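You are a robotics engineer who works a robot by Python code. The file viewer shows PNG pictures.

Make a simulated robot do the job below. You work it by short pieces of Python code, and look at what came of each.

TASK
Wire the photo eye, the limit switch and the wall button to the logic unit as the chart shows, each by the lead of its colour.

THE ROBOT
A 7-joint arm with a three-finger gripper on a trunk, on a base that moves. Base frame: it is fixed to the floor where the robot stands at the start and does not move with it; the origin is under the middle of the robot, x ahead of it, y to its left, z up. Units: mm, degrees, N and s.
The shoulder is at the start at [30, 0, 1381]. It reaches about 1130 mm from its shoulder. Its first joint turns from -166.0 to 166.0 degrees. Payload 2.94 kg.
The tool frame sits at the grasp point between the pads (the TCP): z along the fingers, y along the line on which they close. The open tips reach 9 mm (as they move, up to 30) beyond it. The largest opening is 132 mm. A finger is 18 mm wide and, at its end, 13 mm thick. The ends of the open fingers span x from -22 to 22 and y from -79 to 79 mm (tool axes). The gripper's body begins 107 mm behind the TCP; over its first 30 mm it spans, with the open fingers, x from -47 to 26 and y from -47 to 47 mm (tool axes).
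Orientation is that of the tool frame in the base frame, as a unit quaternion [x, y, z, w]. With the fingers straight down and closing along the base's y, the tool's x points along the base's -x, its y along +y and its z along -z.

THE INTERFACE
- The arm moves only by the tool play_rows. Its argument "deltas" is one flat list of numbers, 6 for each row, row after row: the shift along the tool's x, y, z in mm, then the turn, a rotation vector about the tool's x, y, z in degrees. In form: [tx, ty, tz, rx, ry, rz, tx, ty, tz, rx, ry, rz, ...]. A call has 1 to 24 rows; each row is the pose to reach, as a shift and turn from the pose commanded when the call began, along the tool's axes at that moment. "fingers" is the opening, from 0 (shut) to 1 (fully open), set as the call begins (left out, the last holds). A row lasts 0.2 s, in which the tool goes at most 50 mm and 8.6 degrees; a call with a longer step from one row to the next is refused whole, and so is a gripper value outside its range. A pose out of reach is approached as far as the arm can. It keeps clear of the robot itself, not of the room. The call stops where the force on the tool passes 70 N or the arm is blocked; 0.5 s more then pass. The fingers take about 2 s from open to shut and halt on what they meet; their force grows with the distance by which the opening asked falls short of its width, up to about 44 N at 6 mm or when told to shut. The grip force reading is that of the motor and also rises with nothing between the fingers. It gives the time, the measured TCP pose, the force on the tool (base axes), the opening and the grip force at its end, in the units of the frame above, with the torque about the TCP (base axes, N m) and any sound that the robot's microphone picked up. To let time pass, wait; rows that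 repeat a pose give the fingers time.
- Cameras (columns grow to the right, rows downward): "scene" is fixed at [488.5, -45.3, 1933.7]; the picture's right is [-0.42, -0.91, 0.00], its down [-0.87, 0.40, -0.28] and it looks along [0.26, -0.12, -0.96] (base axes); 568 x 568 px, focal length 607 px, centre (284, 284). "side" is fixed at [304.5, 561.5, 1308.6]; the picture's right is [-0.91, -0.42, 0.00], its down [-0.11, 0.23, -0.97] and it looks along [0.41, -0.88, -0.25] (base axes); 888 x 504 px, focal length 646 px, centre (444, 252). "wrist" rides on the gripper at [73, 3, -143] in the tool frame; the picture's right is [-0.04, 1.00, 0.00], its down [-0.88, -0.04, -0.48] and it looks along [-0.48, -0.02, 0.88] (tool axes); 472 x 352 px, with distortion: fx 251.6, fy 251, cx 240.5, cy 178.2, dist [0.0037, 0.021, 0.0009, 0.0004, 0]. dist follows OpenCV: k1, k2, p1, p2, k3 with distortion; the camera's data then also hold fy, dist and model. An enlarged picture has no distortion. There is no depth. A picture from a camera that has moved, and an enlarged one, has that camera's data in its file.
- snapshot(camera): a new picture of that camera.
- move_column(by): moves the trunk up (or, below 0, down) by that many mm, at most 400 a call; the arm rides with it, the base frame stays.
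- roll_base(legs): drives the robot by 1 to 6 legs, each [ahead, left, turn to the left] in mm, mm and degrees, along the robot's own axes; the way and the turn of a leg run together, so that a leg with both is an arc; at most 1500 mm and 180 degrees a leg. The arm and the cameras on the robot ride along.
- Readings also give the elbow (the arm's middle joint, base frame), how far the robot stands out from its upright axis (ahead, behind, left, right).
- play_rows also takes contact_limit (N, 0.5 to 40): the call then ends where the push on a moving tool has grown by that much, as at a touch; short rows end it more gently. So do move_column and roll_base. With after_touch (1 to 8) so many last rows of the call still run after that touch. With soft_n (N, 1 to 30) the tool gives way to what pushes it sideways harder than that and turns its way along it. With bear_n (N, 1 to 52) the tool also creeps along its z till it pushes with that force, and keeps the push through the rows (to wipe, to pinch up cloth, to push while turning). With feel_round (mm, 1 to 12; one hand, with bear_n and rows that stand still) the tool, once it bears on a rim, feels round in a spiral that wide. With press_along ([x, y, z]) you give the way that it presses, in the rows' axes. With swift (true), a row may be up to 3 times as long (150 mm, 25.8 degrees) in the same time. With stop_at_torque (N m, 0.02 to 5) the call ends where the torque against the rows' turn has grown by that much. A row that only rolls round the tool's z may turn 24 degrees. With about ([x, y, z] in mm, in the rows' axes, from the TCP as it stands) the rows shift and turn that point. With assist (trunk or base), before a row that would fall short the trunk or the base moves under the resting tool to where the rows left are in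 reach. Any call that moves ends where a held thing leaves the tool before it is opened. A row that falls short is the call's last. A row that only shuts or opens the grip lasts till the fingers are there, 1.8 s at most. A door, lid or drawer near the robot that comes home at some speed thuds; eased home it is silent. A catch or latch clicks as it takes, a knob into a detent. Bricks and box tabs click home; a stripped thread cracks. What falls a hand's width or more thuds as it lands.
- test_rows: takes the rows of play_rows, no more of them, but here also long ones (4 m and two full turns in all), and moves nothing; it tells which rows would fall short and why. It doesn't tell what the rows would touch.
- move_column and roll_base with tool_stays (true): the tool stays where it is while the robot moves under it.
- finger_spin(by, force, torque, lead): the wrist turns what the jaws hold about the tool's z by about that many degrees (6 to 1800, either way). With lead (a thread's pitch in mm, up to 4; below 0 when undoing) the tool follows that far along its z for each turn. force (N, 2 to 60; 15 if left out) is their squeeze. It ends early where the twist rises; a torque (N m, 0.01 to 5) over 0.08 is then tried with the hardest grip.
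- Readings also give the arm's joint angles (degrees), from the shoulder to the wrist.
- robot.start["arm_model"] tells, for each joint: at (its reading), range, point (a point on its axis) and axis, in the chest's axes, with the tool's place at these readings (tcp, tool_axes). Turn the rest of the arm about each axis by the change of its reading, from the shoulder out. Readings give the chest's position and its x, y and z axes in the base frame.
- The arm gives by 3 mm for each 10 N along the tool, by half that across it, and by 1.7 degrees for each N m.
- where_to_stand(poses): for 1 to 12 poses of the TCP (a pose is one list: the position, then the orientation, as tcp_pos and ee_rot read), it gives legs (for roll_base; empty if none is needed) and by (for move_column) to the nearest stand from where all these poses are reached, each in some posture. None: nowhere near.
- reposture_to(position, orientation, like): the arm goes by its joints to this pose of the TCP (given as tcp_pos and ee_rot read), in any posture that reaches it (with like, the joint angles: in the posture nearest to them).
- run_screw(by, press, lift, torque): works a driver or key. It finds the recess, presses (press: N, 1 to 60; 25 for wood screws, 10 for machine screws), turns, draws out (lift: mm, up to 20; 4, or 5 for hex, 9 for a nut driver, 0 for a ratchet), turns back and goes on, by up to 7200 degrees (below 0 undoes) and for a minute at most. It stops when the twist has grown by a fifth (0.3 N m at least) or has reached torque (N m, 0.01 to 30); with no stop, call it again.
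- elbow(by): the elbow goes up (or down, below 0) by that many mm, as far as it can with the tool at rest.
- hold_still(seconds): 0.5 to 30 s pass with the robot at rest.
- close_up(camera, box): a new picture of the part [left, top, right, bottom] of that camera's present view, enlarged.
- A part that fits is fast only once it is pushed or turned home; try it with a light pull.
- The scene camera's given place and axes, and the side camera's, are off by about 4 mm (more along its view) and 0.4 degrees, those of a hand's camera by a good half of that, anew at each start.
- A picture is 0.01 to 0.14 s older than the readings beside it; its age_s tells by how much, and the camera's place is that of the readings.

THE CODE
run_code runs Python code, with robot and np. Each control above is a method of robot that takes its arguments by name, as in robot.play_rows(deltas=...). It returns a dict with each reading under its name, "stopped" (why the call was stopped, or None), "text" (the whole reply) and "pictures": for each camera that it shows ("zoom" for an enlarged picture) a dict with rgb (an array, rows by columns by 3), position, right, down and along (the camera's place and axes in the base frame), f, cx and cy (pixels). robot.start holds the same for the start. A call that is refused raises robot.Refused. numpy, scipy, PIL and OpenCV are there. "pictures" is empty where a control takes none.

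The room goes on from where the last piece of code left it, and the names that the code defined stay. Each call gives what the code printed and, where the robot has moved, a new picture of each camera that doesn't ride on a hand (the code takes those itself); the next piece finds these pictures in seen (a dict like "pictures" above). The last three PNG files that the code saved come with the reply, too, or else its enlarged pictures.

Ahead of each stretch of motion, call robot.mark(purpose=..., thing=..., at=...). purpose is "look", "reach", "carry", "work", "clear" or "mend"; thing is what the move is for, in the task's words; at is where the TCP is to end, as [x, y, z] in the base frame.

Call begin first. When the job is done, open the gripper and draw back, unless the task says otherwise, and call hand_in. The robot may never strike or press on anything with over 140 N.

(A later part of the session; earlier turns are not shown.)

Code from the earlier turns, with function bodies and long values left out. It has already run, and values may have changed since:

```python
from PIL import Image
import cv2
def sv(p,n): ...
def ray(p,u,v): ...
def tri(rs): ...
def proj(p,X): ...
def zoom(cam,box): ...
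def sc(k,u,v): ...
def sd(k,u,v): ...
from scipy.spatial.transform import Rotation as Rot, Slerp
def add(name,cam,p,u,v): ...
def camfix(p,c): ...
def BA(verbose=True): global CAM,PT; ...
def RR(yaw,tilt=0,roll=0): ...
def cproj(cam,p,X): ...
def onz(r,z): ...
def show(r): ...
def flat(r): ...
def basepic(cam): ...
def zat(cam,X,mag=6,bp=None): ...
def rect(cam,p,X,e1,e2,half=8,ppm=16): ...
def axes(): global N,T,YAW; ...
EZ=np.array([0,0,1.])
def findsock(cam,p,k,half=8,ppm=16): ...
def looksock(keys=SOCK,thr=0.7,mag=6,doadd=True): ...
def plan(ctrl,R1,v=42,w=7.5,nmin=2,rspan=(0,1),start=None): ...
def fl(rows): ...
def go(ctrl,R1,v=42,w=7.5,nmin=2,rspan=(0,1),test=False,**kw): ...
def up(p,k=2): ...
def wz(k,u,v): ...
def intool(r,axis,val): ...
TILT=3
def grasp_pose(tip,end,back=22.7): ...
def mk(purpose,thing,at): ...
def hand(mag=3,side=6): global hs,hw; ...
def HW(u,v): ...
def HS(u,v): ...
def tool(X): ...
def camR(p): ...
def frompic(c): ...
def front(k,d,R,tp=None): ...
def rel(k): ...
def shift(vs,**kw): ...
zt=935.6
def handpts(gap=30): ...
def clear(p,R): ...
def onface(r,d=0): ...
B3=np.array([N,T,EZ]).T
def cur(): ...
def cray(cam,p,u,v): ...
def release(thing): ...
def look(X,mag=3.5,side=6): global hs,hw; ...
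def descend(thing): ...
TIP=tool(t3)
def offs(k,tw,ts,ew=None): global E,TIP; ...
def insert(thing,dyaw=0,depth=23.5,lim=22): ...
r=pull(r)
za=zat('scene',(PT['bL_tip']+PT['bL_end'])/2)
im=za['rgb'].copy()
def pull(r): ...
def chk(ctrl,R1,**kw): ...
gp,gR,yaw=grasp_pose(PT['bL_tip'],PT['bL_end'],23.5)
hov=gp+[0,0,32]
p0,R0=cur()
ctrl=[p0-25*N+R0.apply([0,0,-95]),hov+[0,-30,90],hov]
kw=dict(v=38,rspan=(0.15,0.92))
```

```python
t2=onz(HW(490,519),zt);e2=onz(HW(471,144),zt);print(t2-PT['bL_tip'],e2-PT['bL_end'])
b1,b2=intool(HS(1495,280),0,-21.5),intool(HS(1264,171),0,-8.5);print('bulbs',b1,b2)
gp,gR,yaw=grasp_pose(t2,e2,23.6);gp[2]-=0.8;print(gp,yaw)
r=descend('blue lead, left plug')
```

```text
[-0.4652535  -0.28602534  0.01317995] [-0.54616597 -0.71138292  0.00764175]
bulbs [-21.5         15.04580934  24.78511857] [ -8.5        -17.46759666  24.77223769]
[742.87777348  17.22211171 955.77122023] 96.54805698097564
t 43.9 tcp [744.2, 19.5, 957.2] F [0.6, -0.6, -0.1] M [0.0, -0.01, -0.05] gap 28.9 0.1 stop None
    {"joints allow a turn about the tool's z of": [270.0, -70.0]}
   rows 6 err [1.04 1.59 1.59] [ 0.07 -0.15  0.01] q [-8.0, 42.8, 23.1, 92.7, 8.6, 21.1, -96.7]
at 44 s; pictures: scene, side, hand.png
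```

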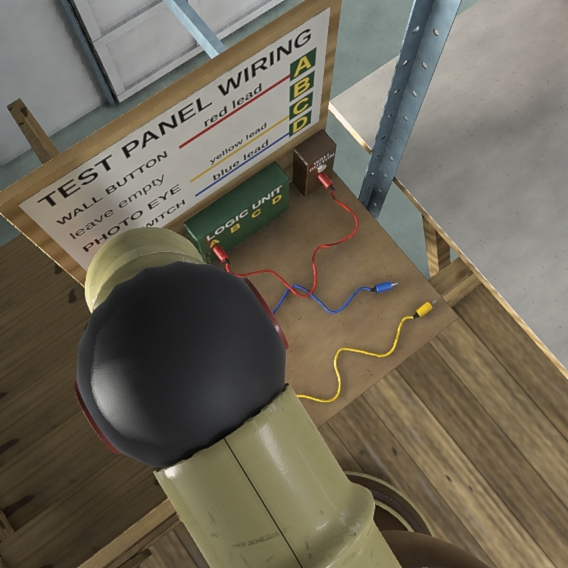

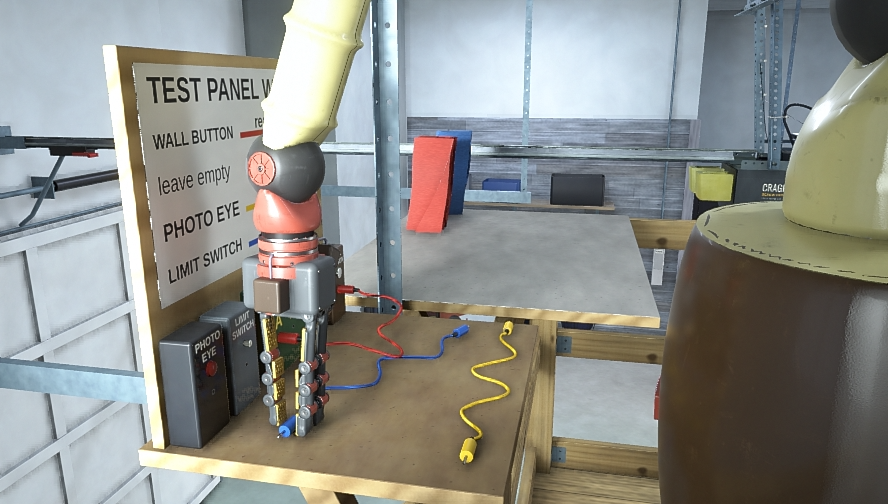

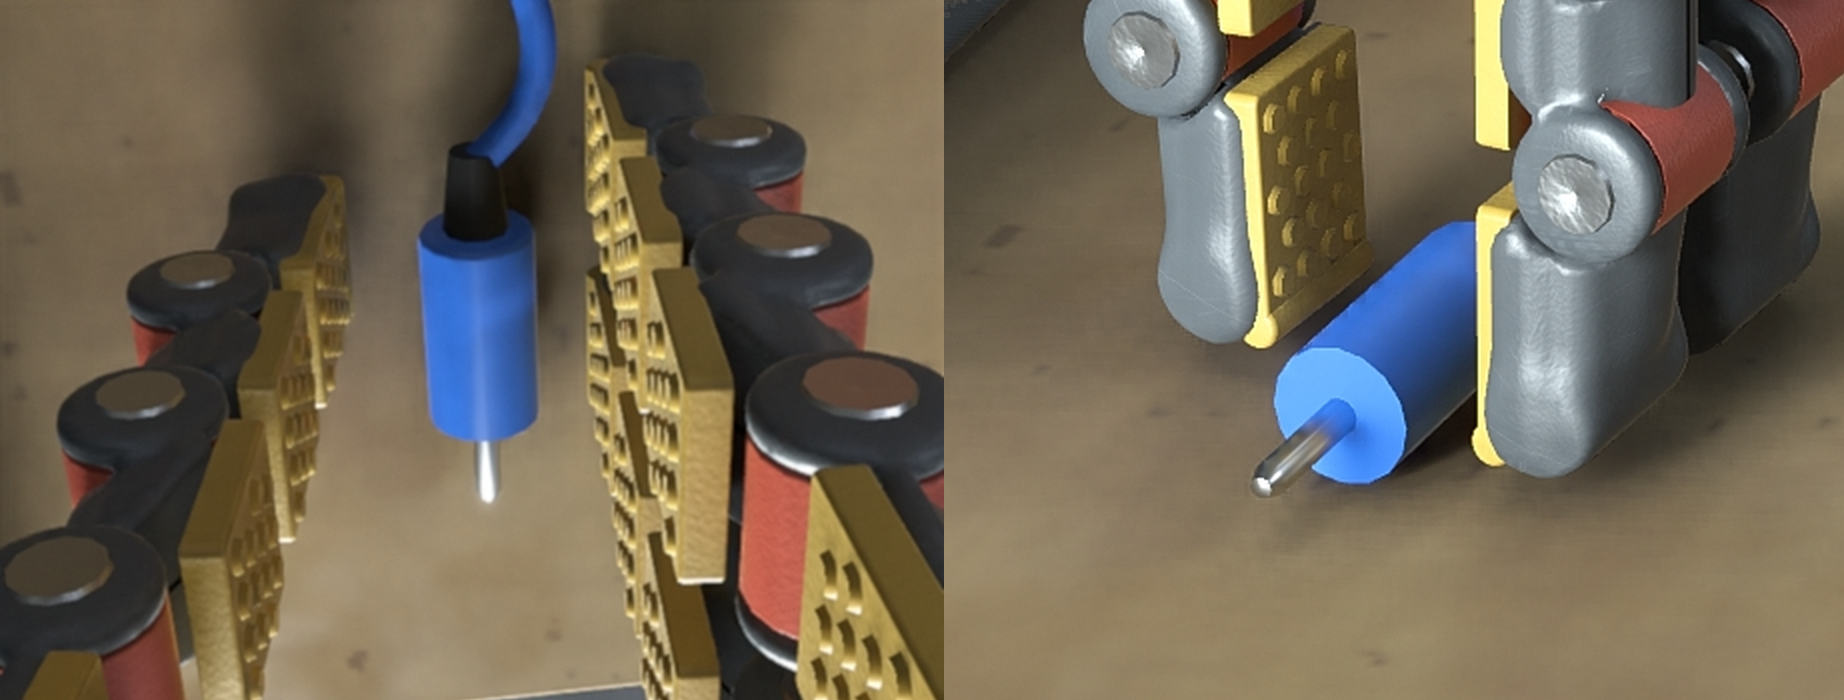

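```python
def grip(corr,tipw):
    global TIP
    if np.linalg.norm(corr)>0.5: r=shift([np.array(corr,float)]*5,fingers=0.0)
    else: r=show(robot.play_rows(deltas=[0]*6,fingers=0.0))
    assert 12<r['finger_gap']<15.5 and r['finger_force']>25
    TIP=tool(tipw);print('TIP',TIP);TIP[1]=-0.9
t3=onz(HW(488,501),zt);print(tool(t3))
grip([0,-0.6,-1.3],t3)
hand();import shutil;shutil.copy('hand.png','a.png')
R1=RR(YAW+0.5,TILT,5);p1=front('LS',8,R1);p0=cur()[0]
ctrl=[p0+[-5,0,45],p1-30*N+[0,0,3],p1];kw=dict(v=25,w=7.5,rspan=(0.12,0.9))
chk(ctrl,R1,**kw)
mk('carry','blue lead, left plug to the limit switch',p1)
go(ctrl,R1,**kw);hand()
```

```text
[-36.6976919    0.80886498  23.80883217]
t 44.9 tcp [744.6, 16.6, 956.1] F [-0.6, 0.1, 0.2] M [-0.04, 0.01, -0.03] gap 13.6 35.9 stop None
    {'mean force': [0.07, -0.1, 0.25], "joints allow a turn about the tool's z of": [270.0, -70.0]}
TIP [-39.17618621   0.88392162  22.46345991]
clear [289.  45.] 15
t 50.1 tcp [777.0, -7.3, 1002.7] F [0.1, 0.6, -0.2] M [-0.01, 0.01, -0.01] gap 13.6 43.9 stop None
    {"joints allow a turn about the tool's z of": [160.0, -180.0]}
   rows 15 err [-1.02  0.69  0.05] [-0.02 -0.11  0.1 ] q [-8.6, 38.5, 23.1, 92.1, -12.2, 22.9, 6.7]
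at 51 s; pictures: scene, side, a.png, hand.png
```

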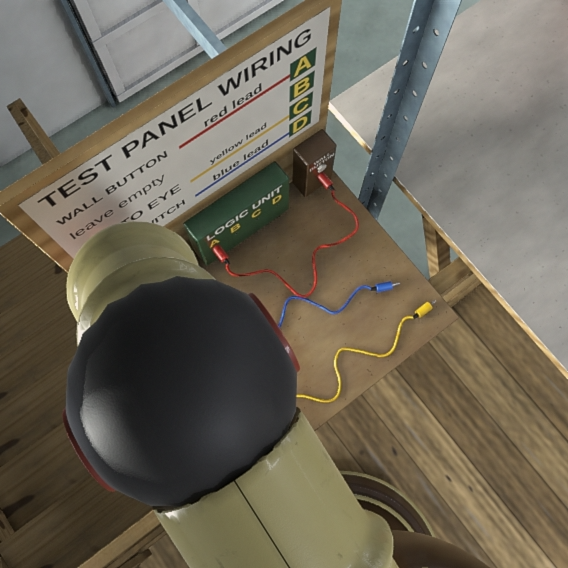

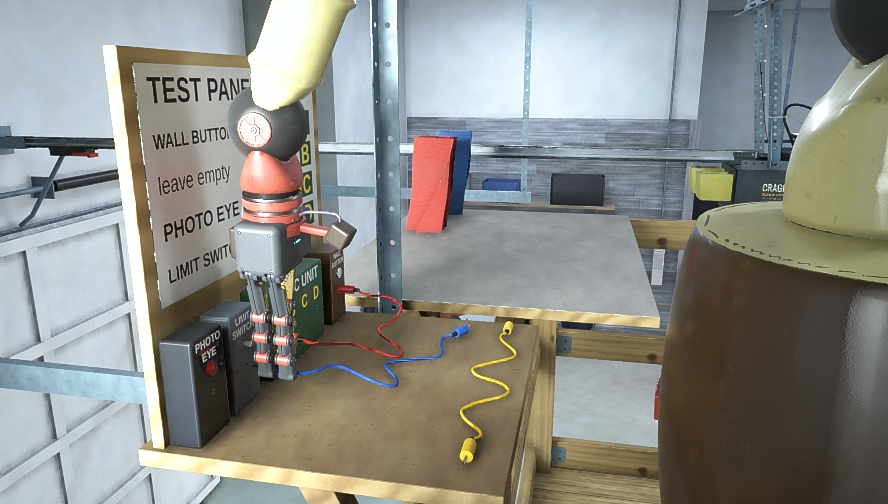

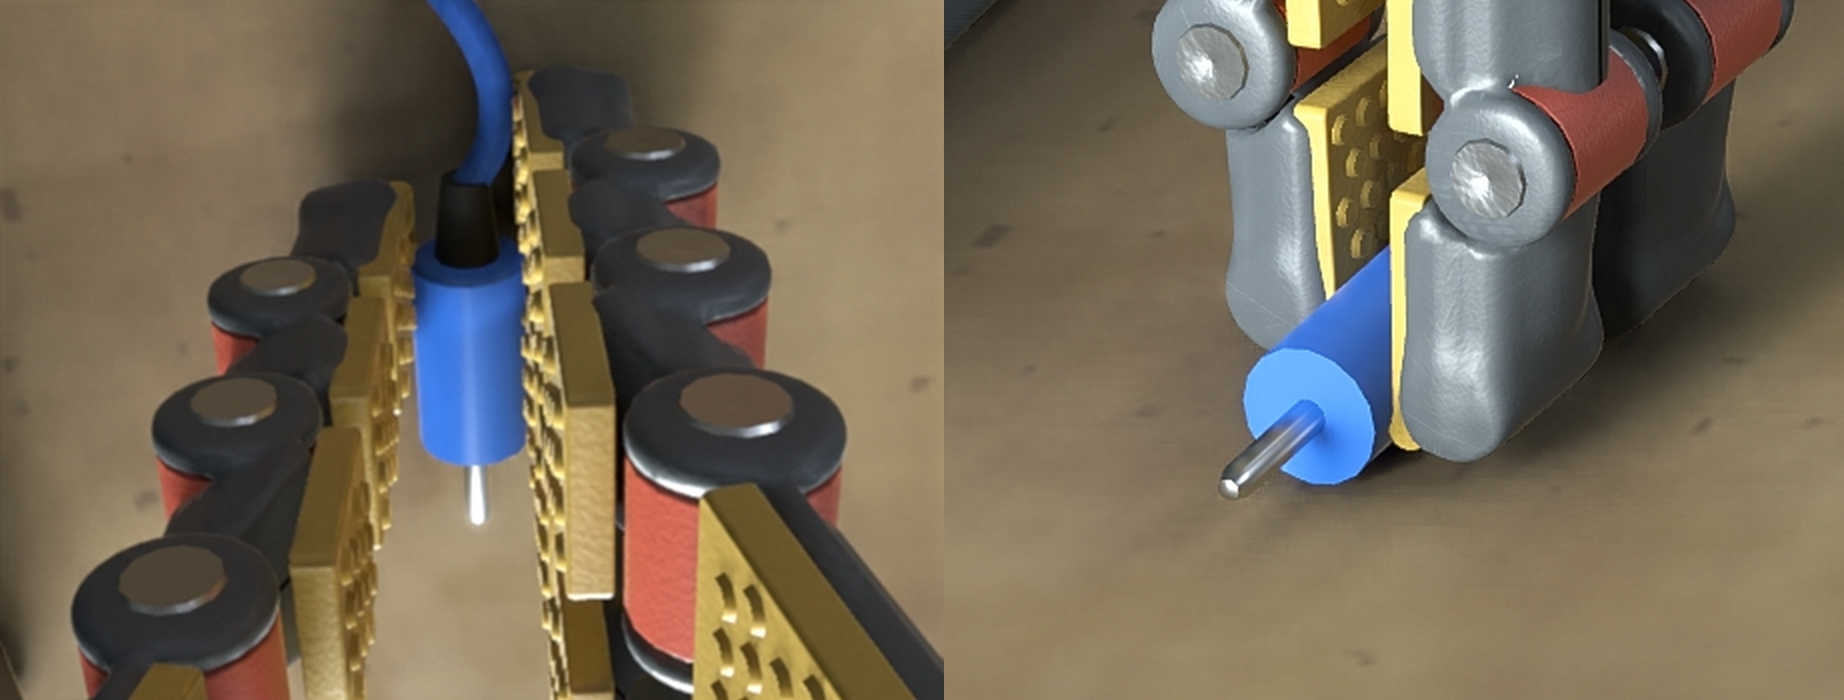

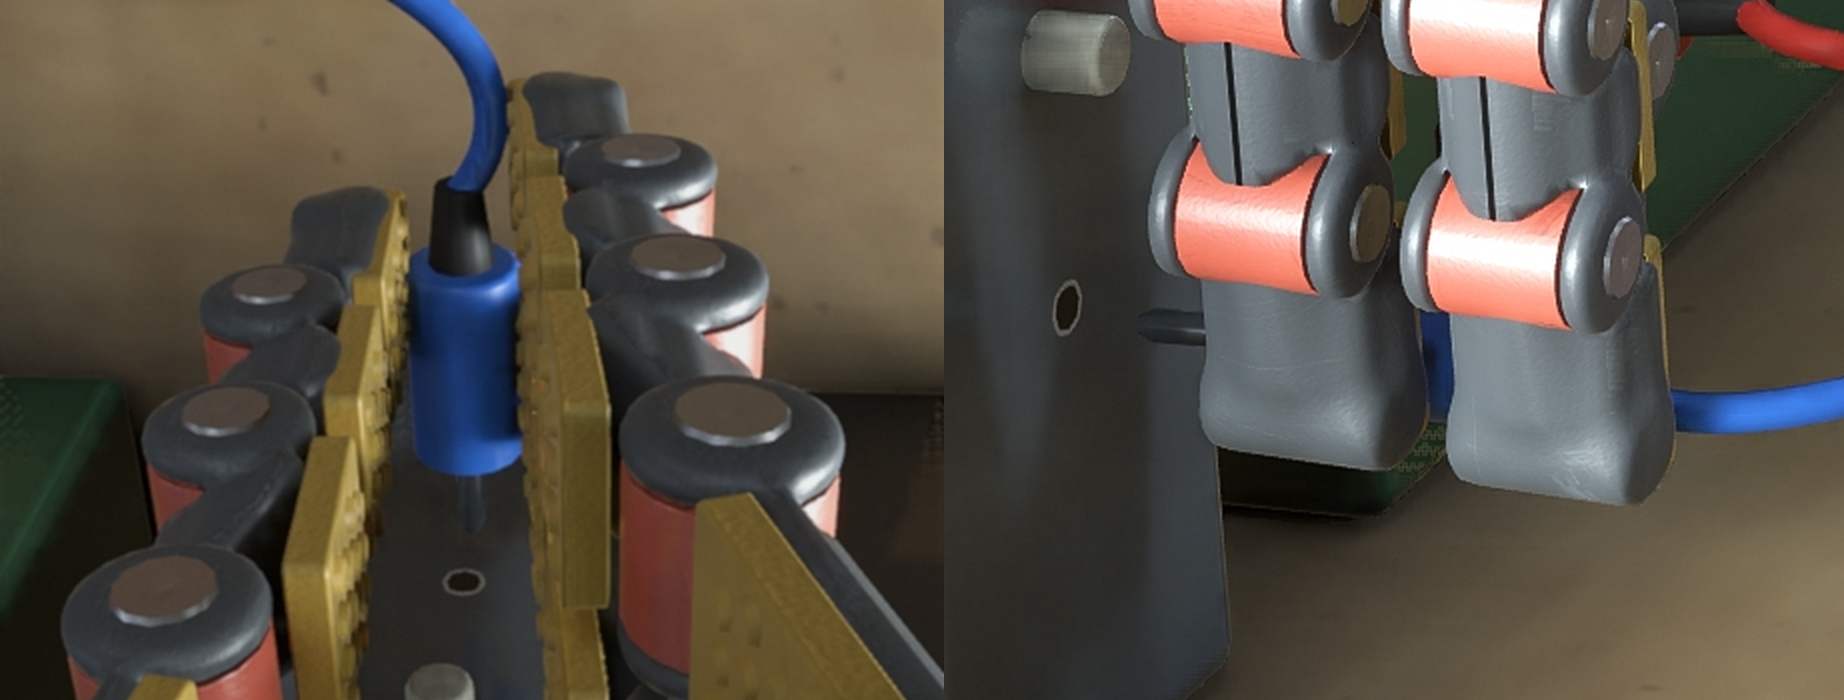

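```python
offs('LS',(472,533),(1138,322),(459,186))
assert abs(E[1])<3 and abs(E[2])<3 and -13<E[0]<-4
r=insert('blue lead, left plug into the limit switch');print(rel('LS'))
if r.get('heard')=='snap': r=pull(r);print(rel('LS'))
hand()
za=zat('scene',(PT['bR_tip']+PT['bR_end'])/2);zb=zat('side',(PT['bR_tip']+PT['bR_end'])/2)
Image.fromarray(np.hstack([za['rgb'][:504],zb['rgb']])).save('a.png')
```

```text
socket px [463.8 582. ] 0.95 [1067.4  307.7] sk-PT [ 0.79 -0.6  -0.25] [0.23 0.32] E [-8.44  1.39 -0.1 ] TIP [-40.1   -1.07  22.94]
len 49.98 yaw err -0.24
t 55.0 tcp [801.6, -2.8, 1004.0] F [-17.2, -3.9, 3.1] M [-0.08, 0.25, -0.02] gap 13.6 43.3 stop None
    {"joints allow a turn about the tool's z of": [160.0, -170.0], 'heard': 'snap'}
[16.09  0.5  -0.85]
t 56.1 tcp [800.6, -4.0, 1002.5] F [2.3, 1.9, -4.6] M [0.04, 0.1, 0.04] gap 13.6 44.1 stop None
    {'mean force': [2.01, 1.37, -3.43], "joints allow a turn about the tool's z of": [160.0, -170.0]}
[15.28 -0.25 -0.91]
at 56 s; pictures: scene, side, hand.png, a.png
```

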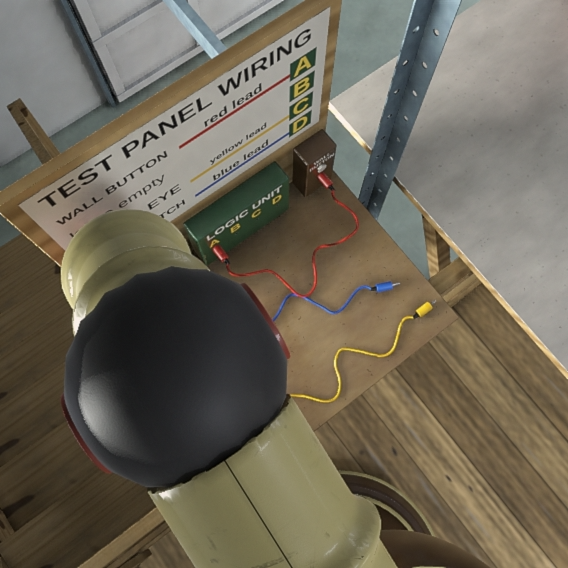

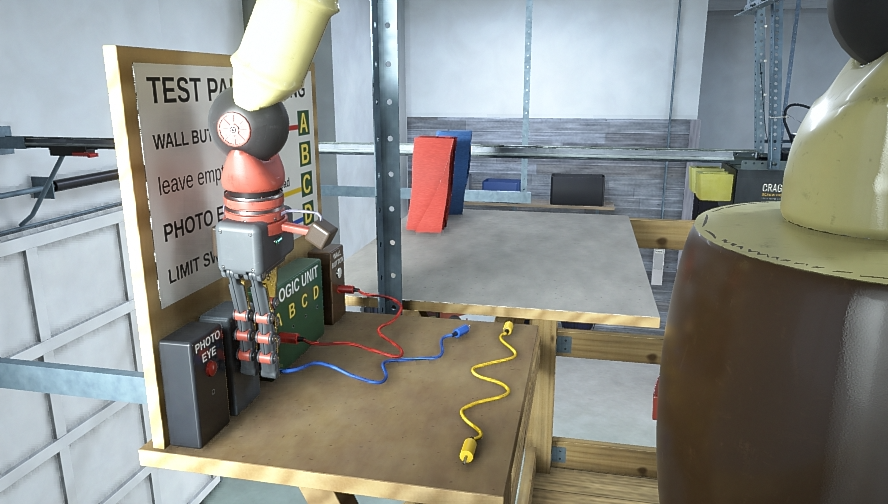

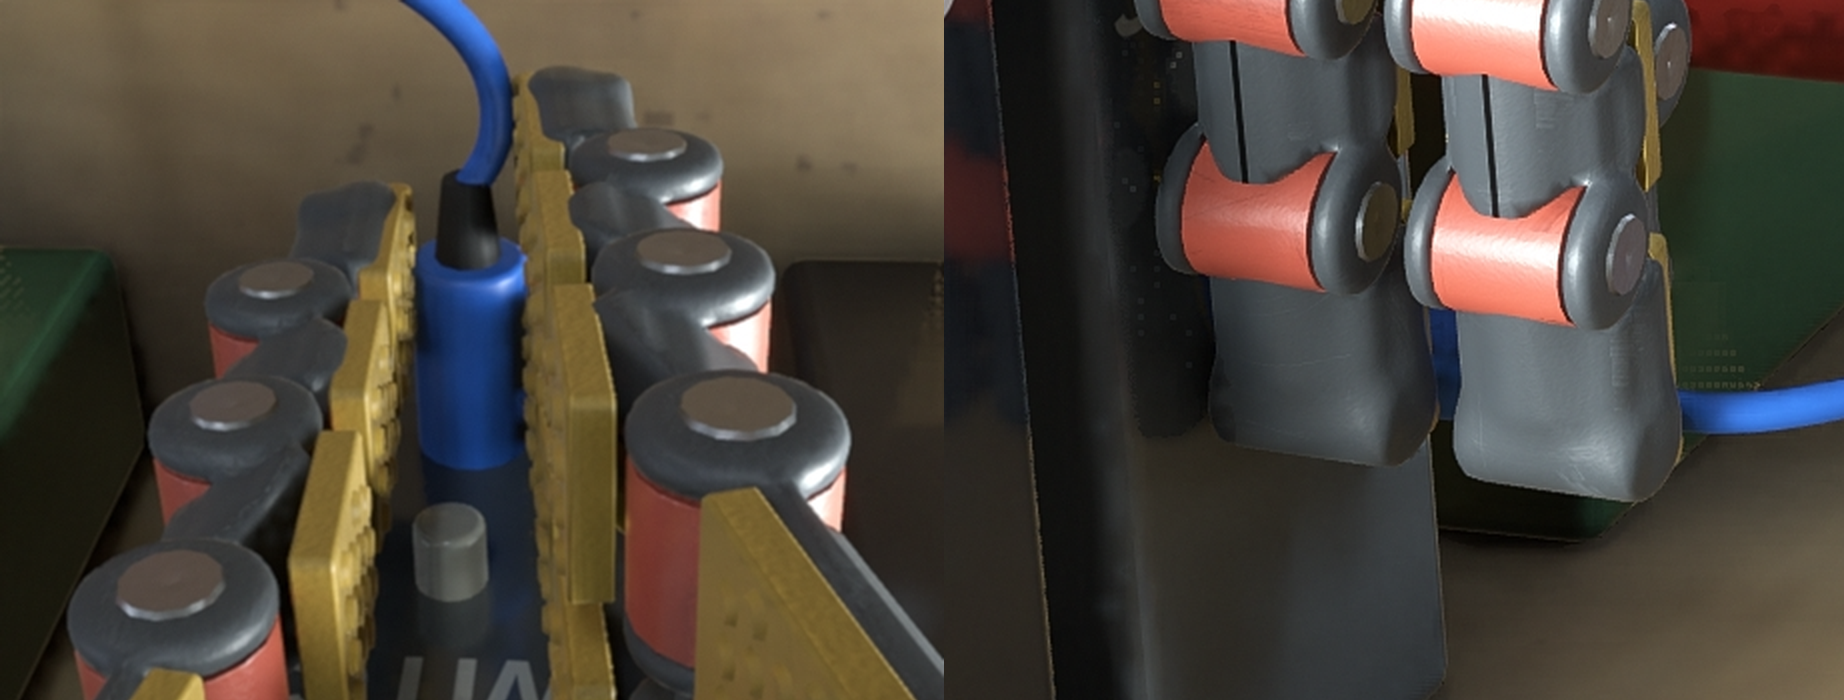

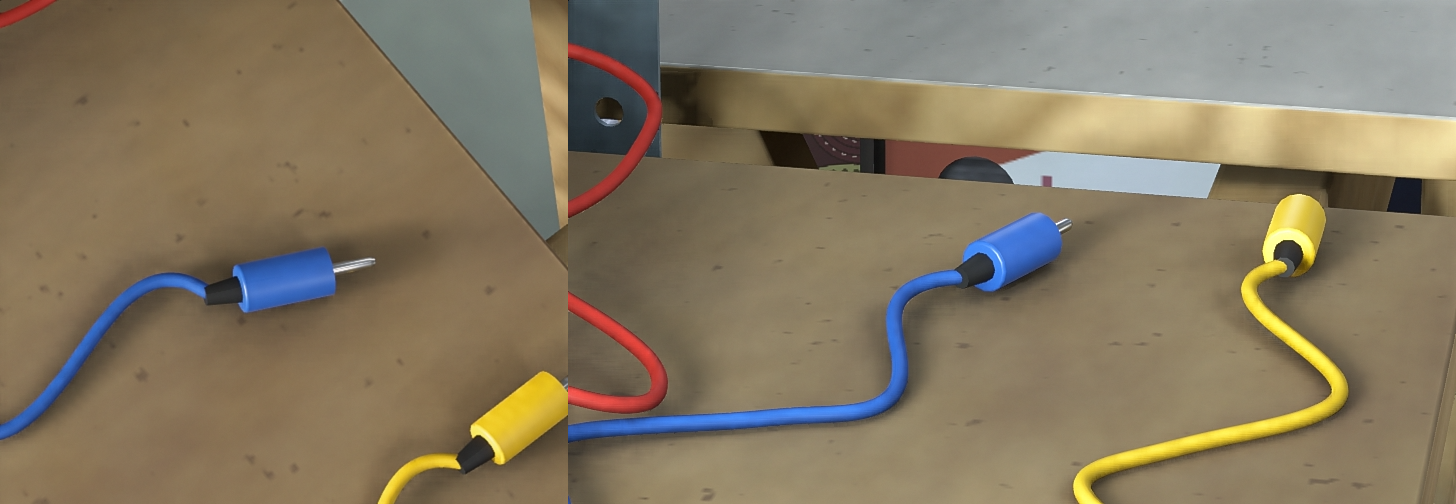

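```python
tipR=onz(cray('scene',za,375,261),zt);endR=onz(cray('scene',za,206,295),zt);print(tipR,endR,np.linalg.norm(tipR-endR))
gp,gR,yaw=grasp_pose(tipR,endR,23.8);hov=gp+[0,0,32];p0,R0=cur();print(yaw)
ctrl=[p0-30*N+R0.apply([0,0,-85]),hov+[0,30,85],hov];kw=dict(v=38,w=8,rspan=(0.1,0.94))
chk(ctrl,gR,**kw)
release('blue lead, plug in the limit switch')
mk('reach','blue lead, right plug',gp)
go(ctrl,gR,**kw)
look((tipR+endR)/2)
za=zoom('scene',[150,160,390,400]);zb=zoom('side',[220,270,480,417])
sv(za,'a.png');Image.fromarray(up(zb)).save('b.png')
```

```text
[ 674.74028955 -347.40474937  935.6       ] [ 685.7405414  -299.22414878  935.6       ] 49.42039876306482
-102.86092274239674
clear [127.1  28.5] 18
t 57.3 tcp [799.8, -4.7, 1002.5] F [0.3, 0.8, 0.3] M [-0.04, 0.0, 0.04] gap 28.9 0.1 stop None
    {'mean force': [0.39, 1.04, -0.64], "joints allow a turn about the tool's z of": [160.0, -170.0]}
t 61.9 tcp [681.8, -311.0, 989.6] F [0.6, 0.7, 0.3] M [-0.01, -0.01, 0.01] gap 28.9 0.1 stop None
    {"joints allow a turn about the tool's z of": [80.0, -260.0]}
   rows 18 err [-1.39 -0.9   0.81] [0.08 0.01 0.21] q [23.9, 34.3, 30.0, 92.8, -7.6, 22.3, 86.2]
at 62 s; pictures: scene, side, hand.png, a.png, b.png
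```

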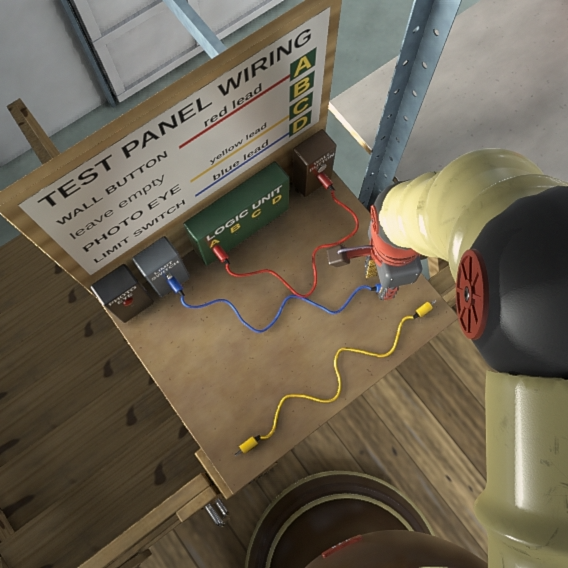

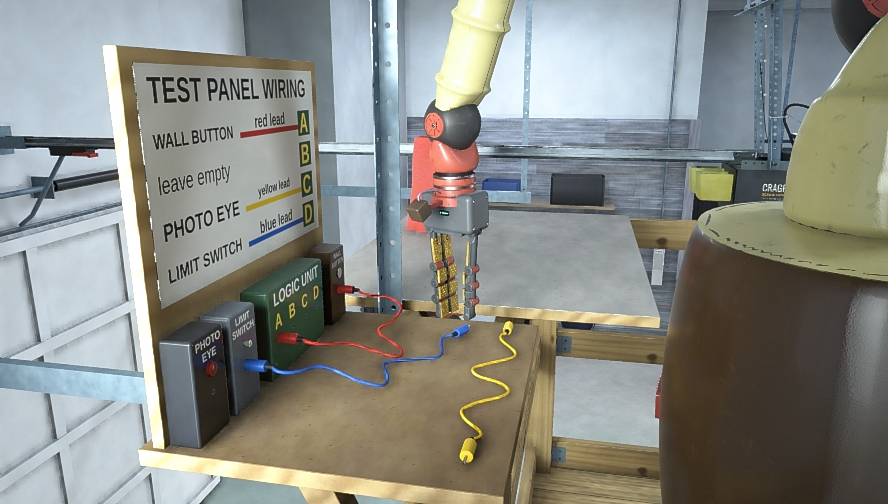

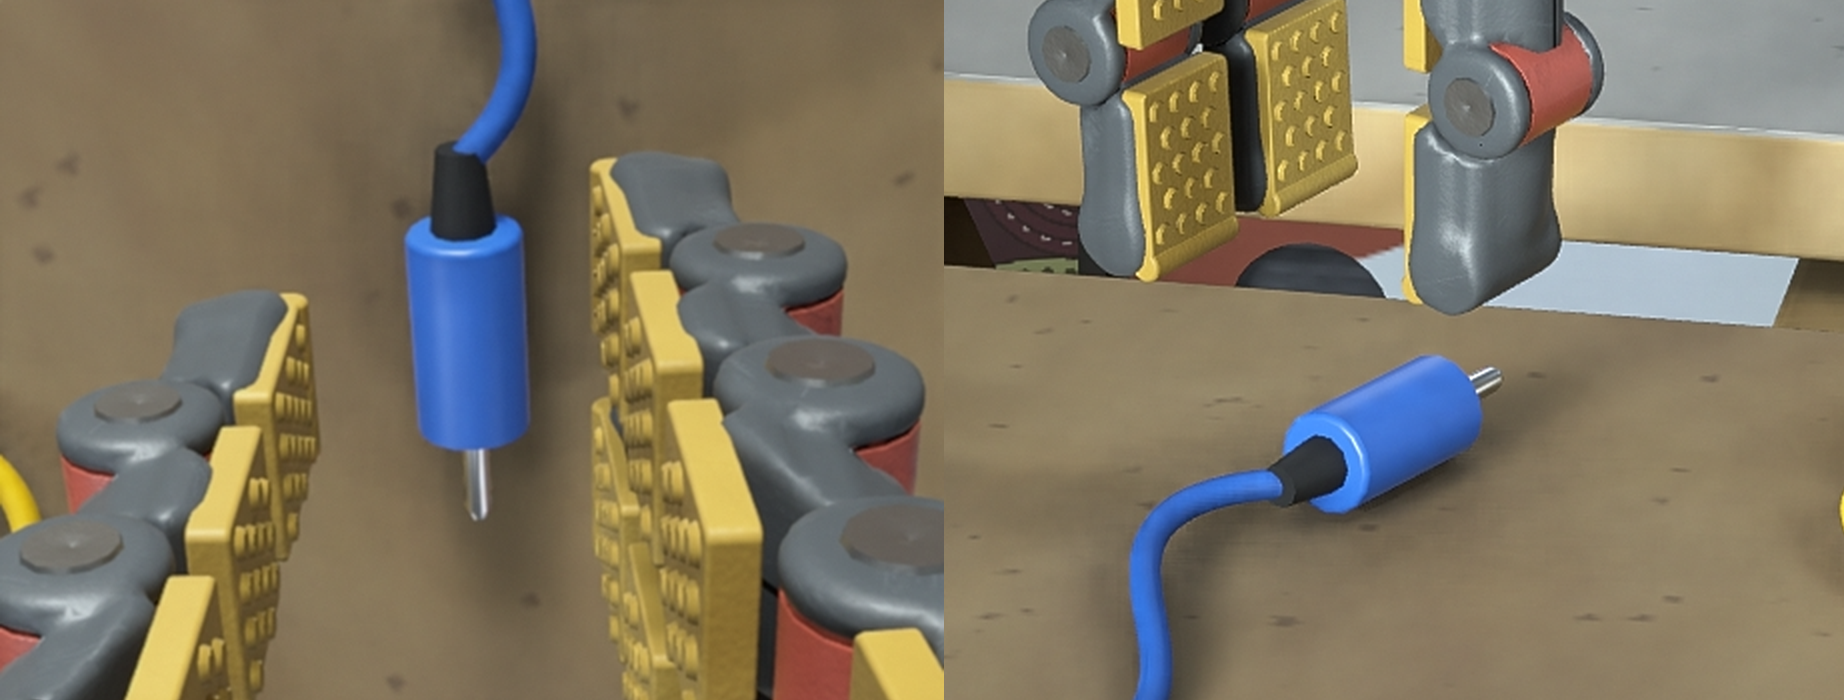

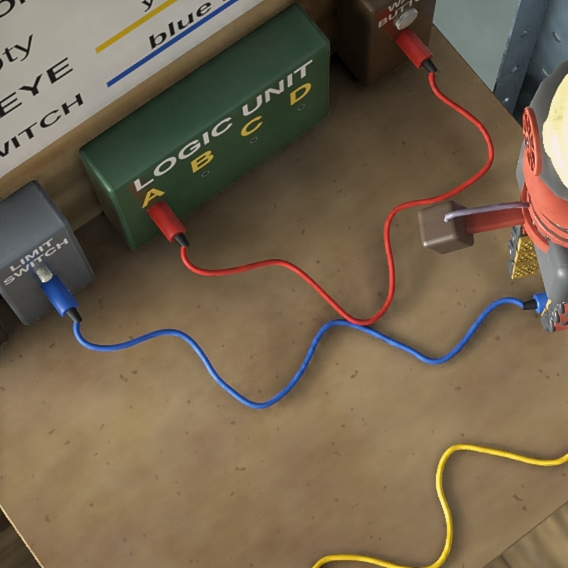

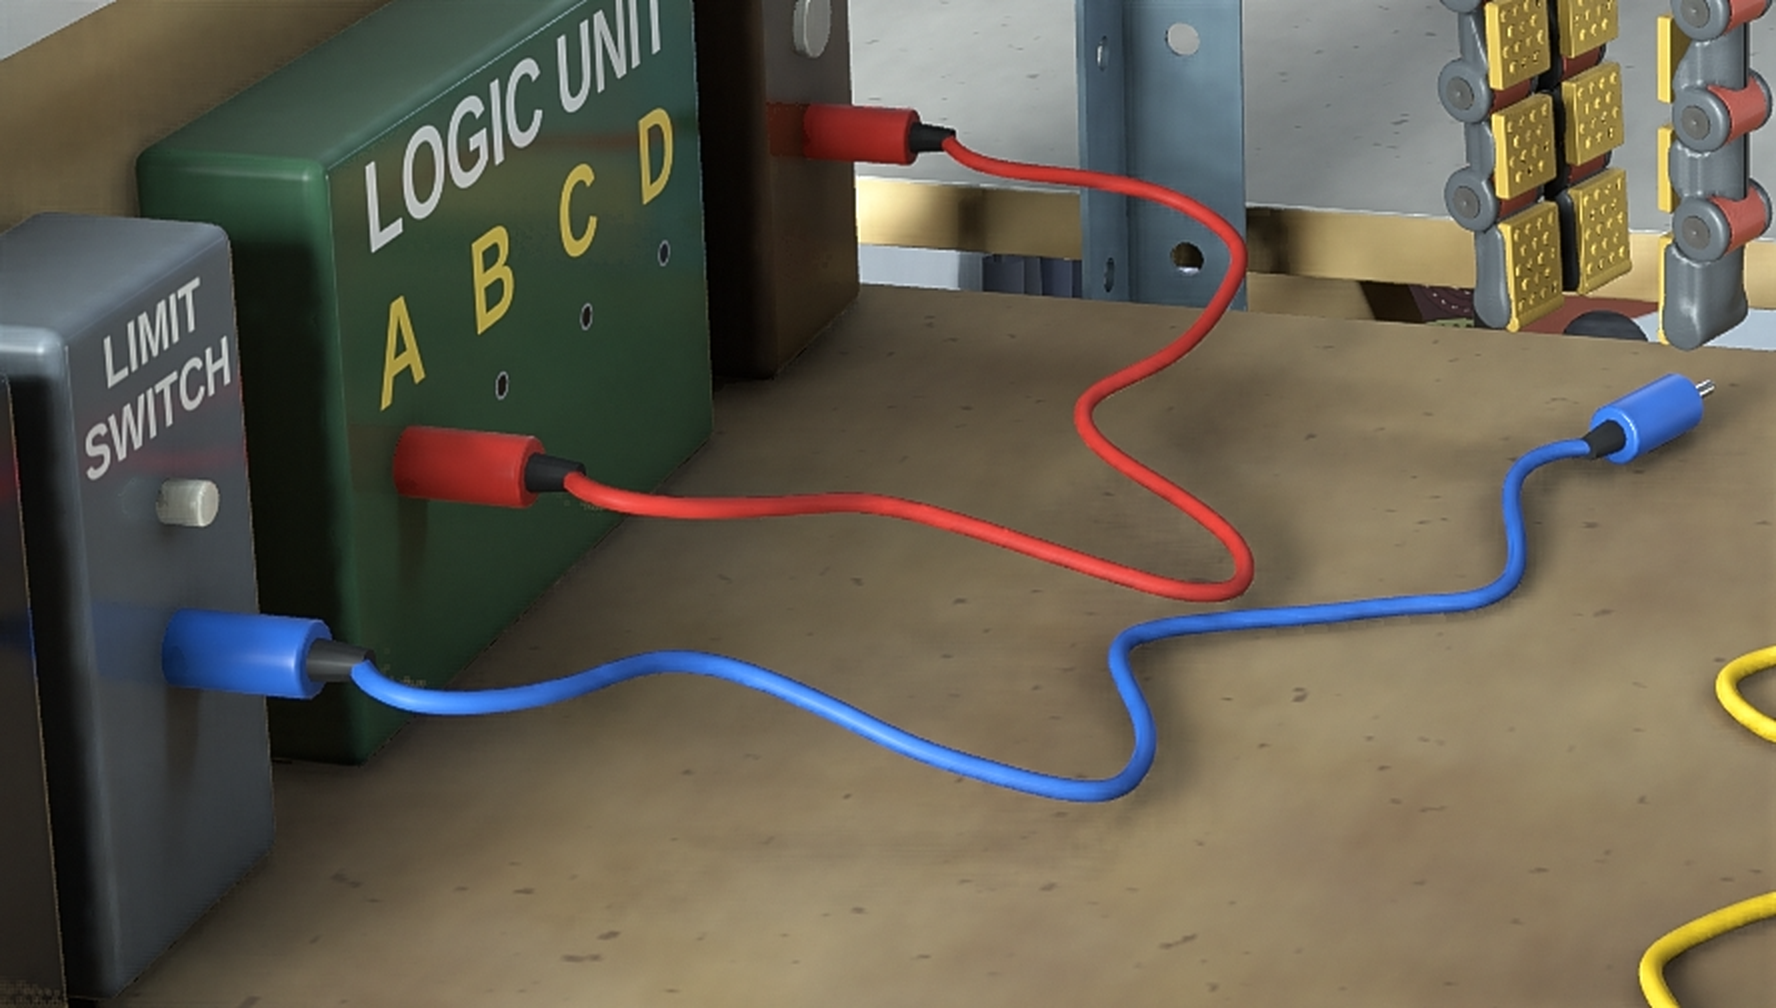

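```python
for a_,b_ in [((490,155),(1238,245)),((392,212),(1085,410)),((368,323),(1230,590)),((283,262),(870,503))]:
    X,e=tri([cray('scene',za,*a_),cray('side',zb,b_[0]/2,b_[1]/2)]);print(X.round(),((X-PT['D'])@B3).round(),np.round(e[0],1))
t2=onz(HW(479,521),zt);e2=onz(HW(459,150),zt);print(t2-tipR,e2-endR)
print('bulbs',intool(HS(1147,271),0,21.5),intool(HS(1414,294),0,8.5))
herr=cur()[0]-hov
gp,gR,yaw=grasp_pose(t2,e2,23.8);gp[2]-=0.9;gp=gp+0.5*herr;print(gp,yaw)
r=descend('blue lead, right plug')
```

```text
[ 790. -323.  962.] [-105.  -92.  -21.] 1.6
[ 784. -242.  949.] [-93. -12. -34.] 0.7
[ 720. -193.  937.] [-145.   50.  -46.] 0.1
[ 781. -153.  960.] [-77.  76. -23.] 1.3
[-0.16089051 -0.07595266  0.        ] [-0.30400796  0.59868865  0.        ]
bulbs [21.5        16.62110132 24.43656948] [  8.5        -16.40695772  24.61738404]
[ 682.26243658 -310.22857156  956.07381943] -102.52927036533588
t 64.6 tcp [680.8, -309.9, 957.4] F [0.4, 0.1, 0.0] M [-0.05, 0.01, -0.02] gap 28.9 0.1 stop None
    {"joints allow a turn about the tool's z of": [80.0, -260.0]}
   rows 7 err [-0.39 -0.41  1.57] [0.22 0.07 0.  ] q [23.8, 37.7, 31.1, 90.7, -8.4, 20.0, 86.5]
at 65 s; pictures: scene, side, hand.png
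```

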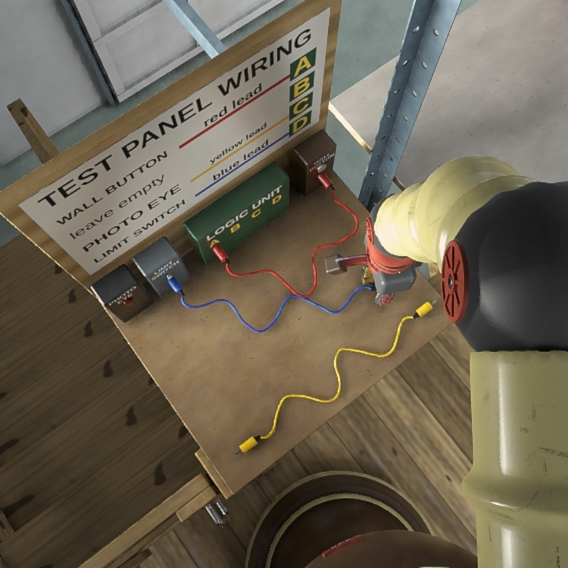

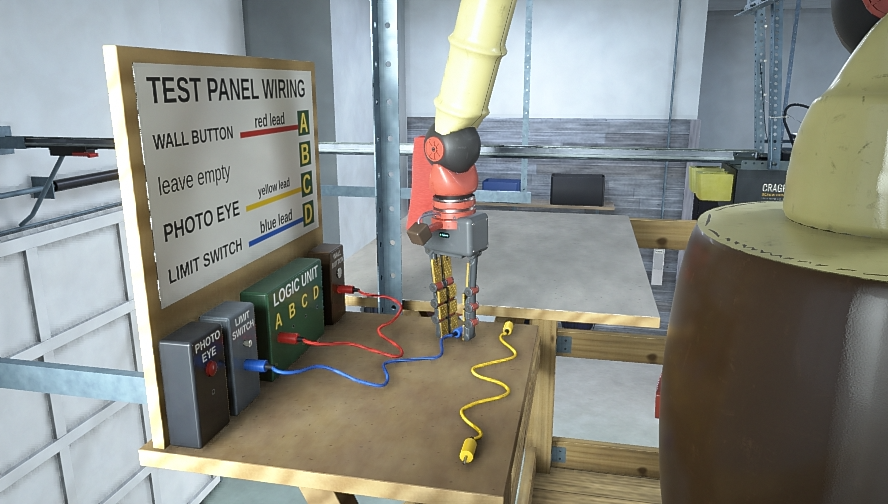

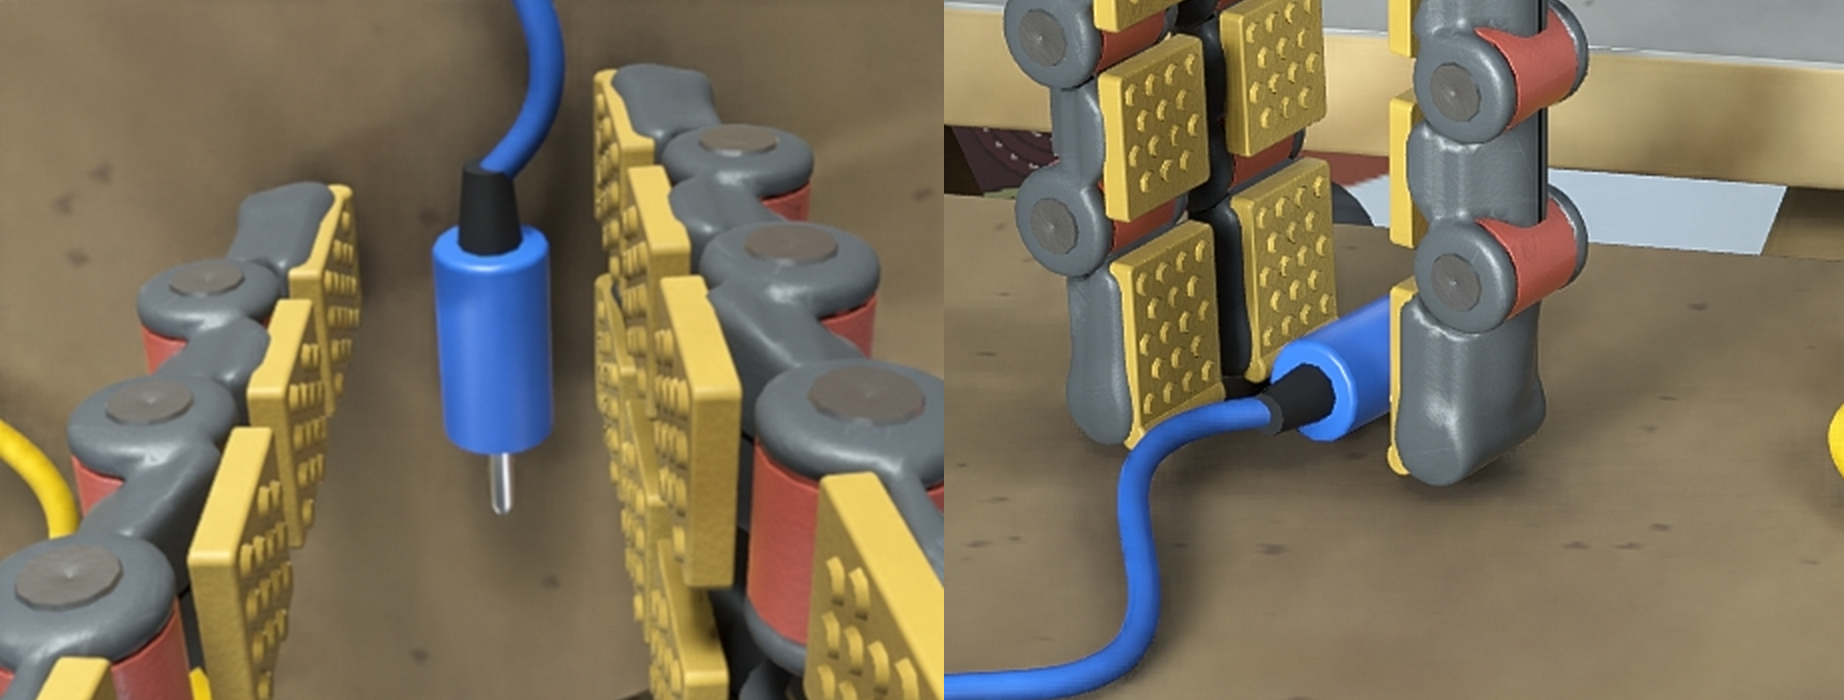

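```python
t3=onz(HW(502,514),zt);print(tool(t3),'bulbs',intool(HS(1397,462),0,8.5))
grip([0.8,0,-1.7],t3)
R1=RR(YAW+0.5,TILT,0);p1=front('D',8,R1);p0=cur()[0]
ctrl=[p0+[-5,15,75],p1-85*N+[0,0,20],p1];kw=dict(v=25,w=7.5,rspan=(0.08,0.92))
chk(ctrl,R1,**kw)
mk('carry','blue lead, right plug to logic unit D',p1)
go(ctrl,R1,**kw);hand()
```

```text
[-37.66538417   1.45177037  23.99315699] bulbs [  8.5        -15.80234427  25.73730511]
t 65.7 tcp [682.5, -310.1, 953.8] F [-0.8, 1.1, 0.8] M [0.01, 0.0, 0.01] gap 13.5 33.9 stop None
    {'mean force': [0.25, 0.03, 0.03], "joints allow a turn about the tool's z of": [80.0, -260.0]}
TIP [-38.51450451   0.91823703  21.29010646]
clear [101.3  44.2] 19
t 70.0 tcp [824.8, -218.6, 1002.2] F [0.2, 1.3, -0.2] M [0.02, 0.01, -0.04] gap 13.5 43.4 stop None
    {"joints allow a turn about the tool's z of": [200.0, -140.0]}
   rows 19 err [-1.56  1.87 -1.11] [-0.33 -0.03 -0.09] q [13.2, 43.2, 23.4, 79.6, 3.2, 30.8, -29.0]
at 70 s; pictures: scene, side, hand.png
```

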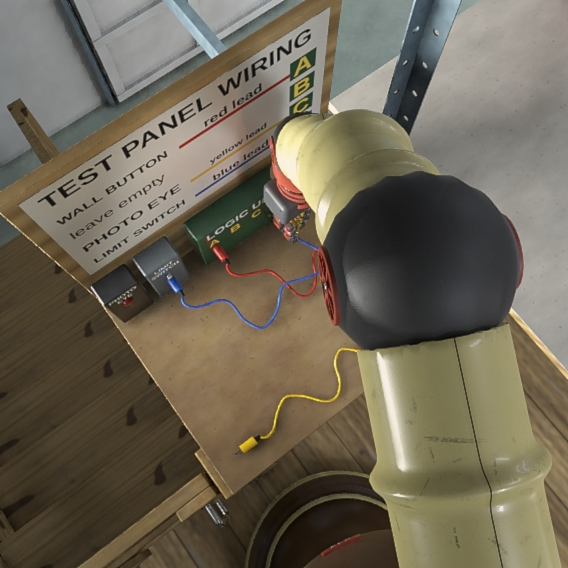

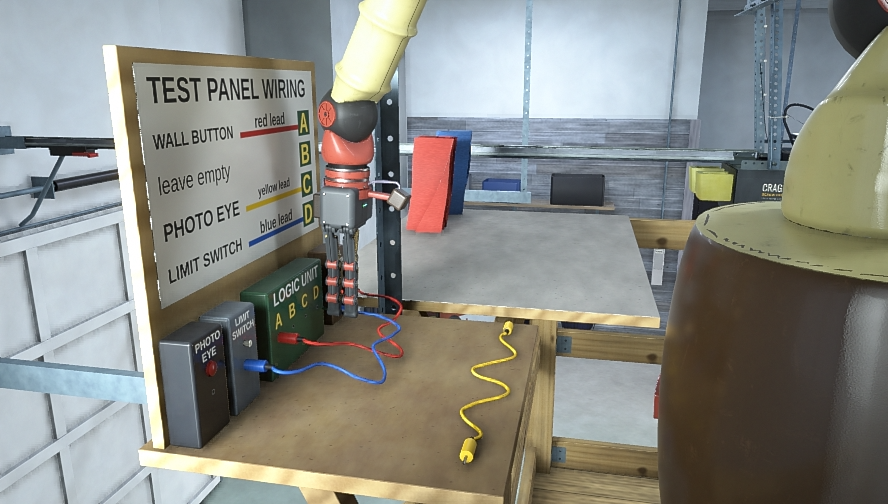

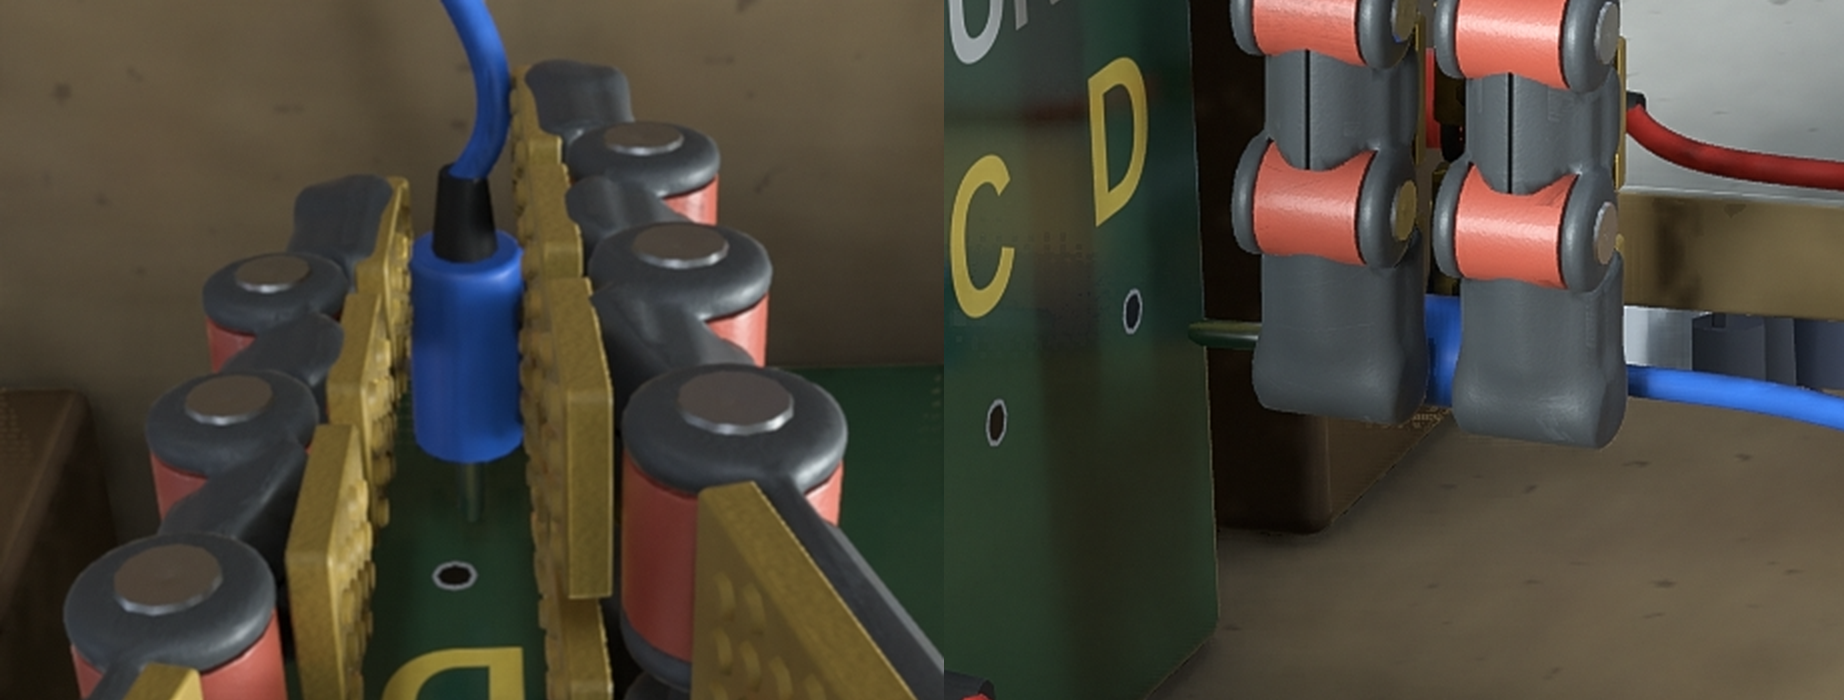

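```python
offs('D',(474,522),(1188,332),(463,173))
def closein(d=3.0):
    v=N*(-E[0]-d);lat=-E[1]*T-E[2]*EZ
    r=shift([v*0.4+lat*0.6,v*0.8+lat,v+lat],contact_limit=5);hand();return r
mk('work','blue lead, right plug into logic unit D',cur()[0]+(14-E[0])*N)
r=closein()
```

```text
socket px [454.9 575.6] 0.97 [1132.5  311.7] sk-PT [-0.27 -0.31 -0.4 ] [0.53 0.3 ] E [-8.45  2.8  -0.99] TIP [-38.83  -0.68  21.61]
len 50.32 yaw err -0.26
t 70.8 tcp [830.9, -220.1, 1003.0] F [0.2, 0.0, -0.5] M [-0.03, 0.0, 0.0] gap 13.5 44.0 stop None
    {"joints allow a turn about the tool's z of": [200.0, -140.0]}
at 71 s; pictures: scene, side, hand.png
```

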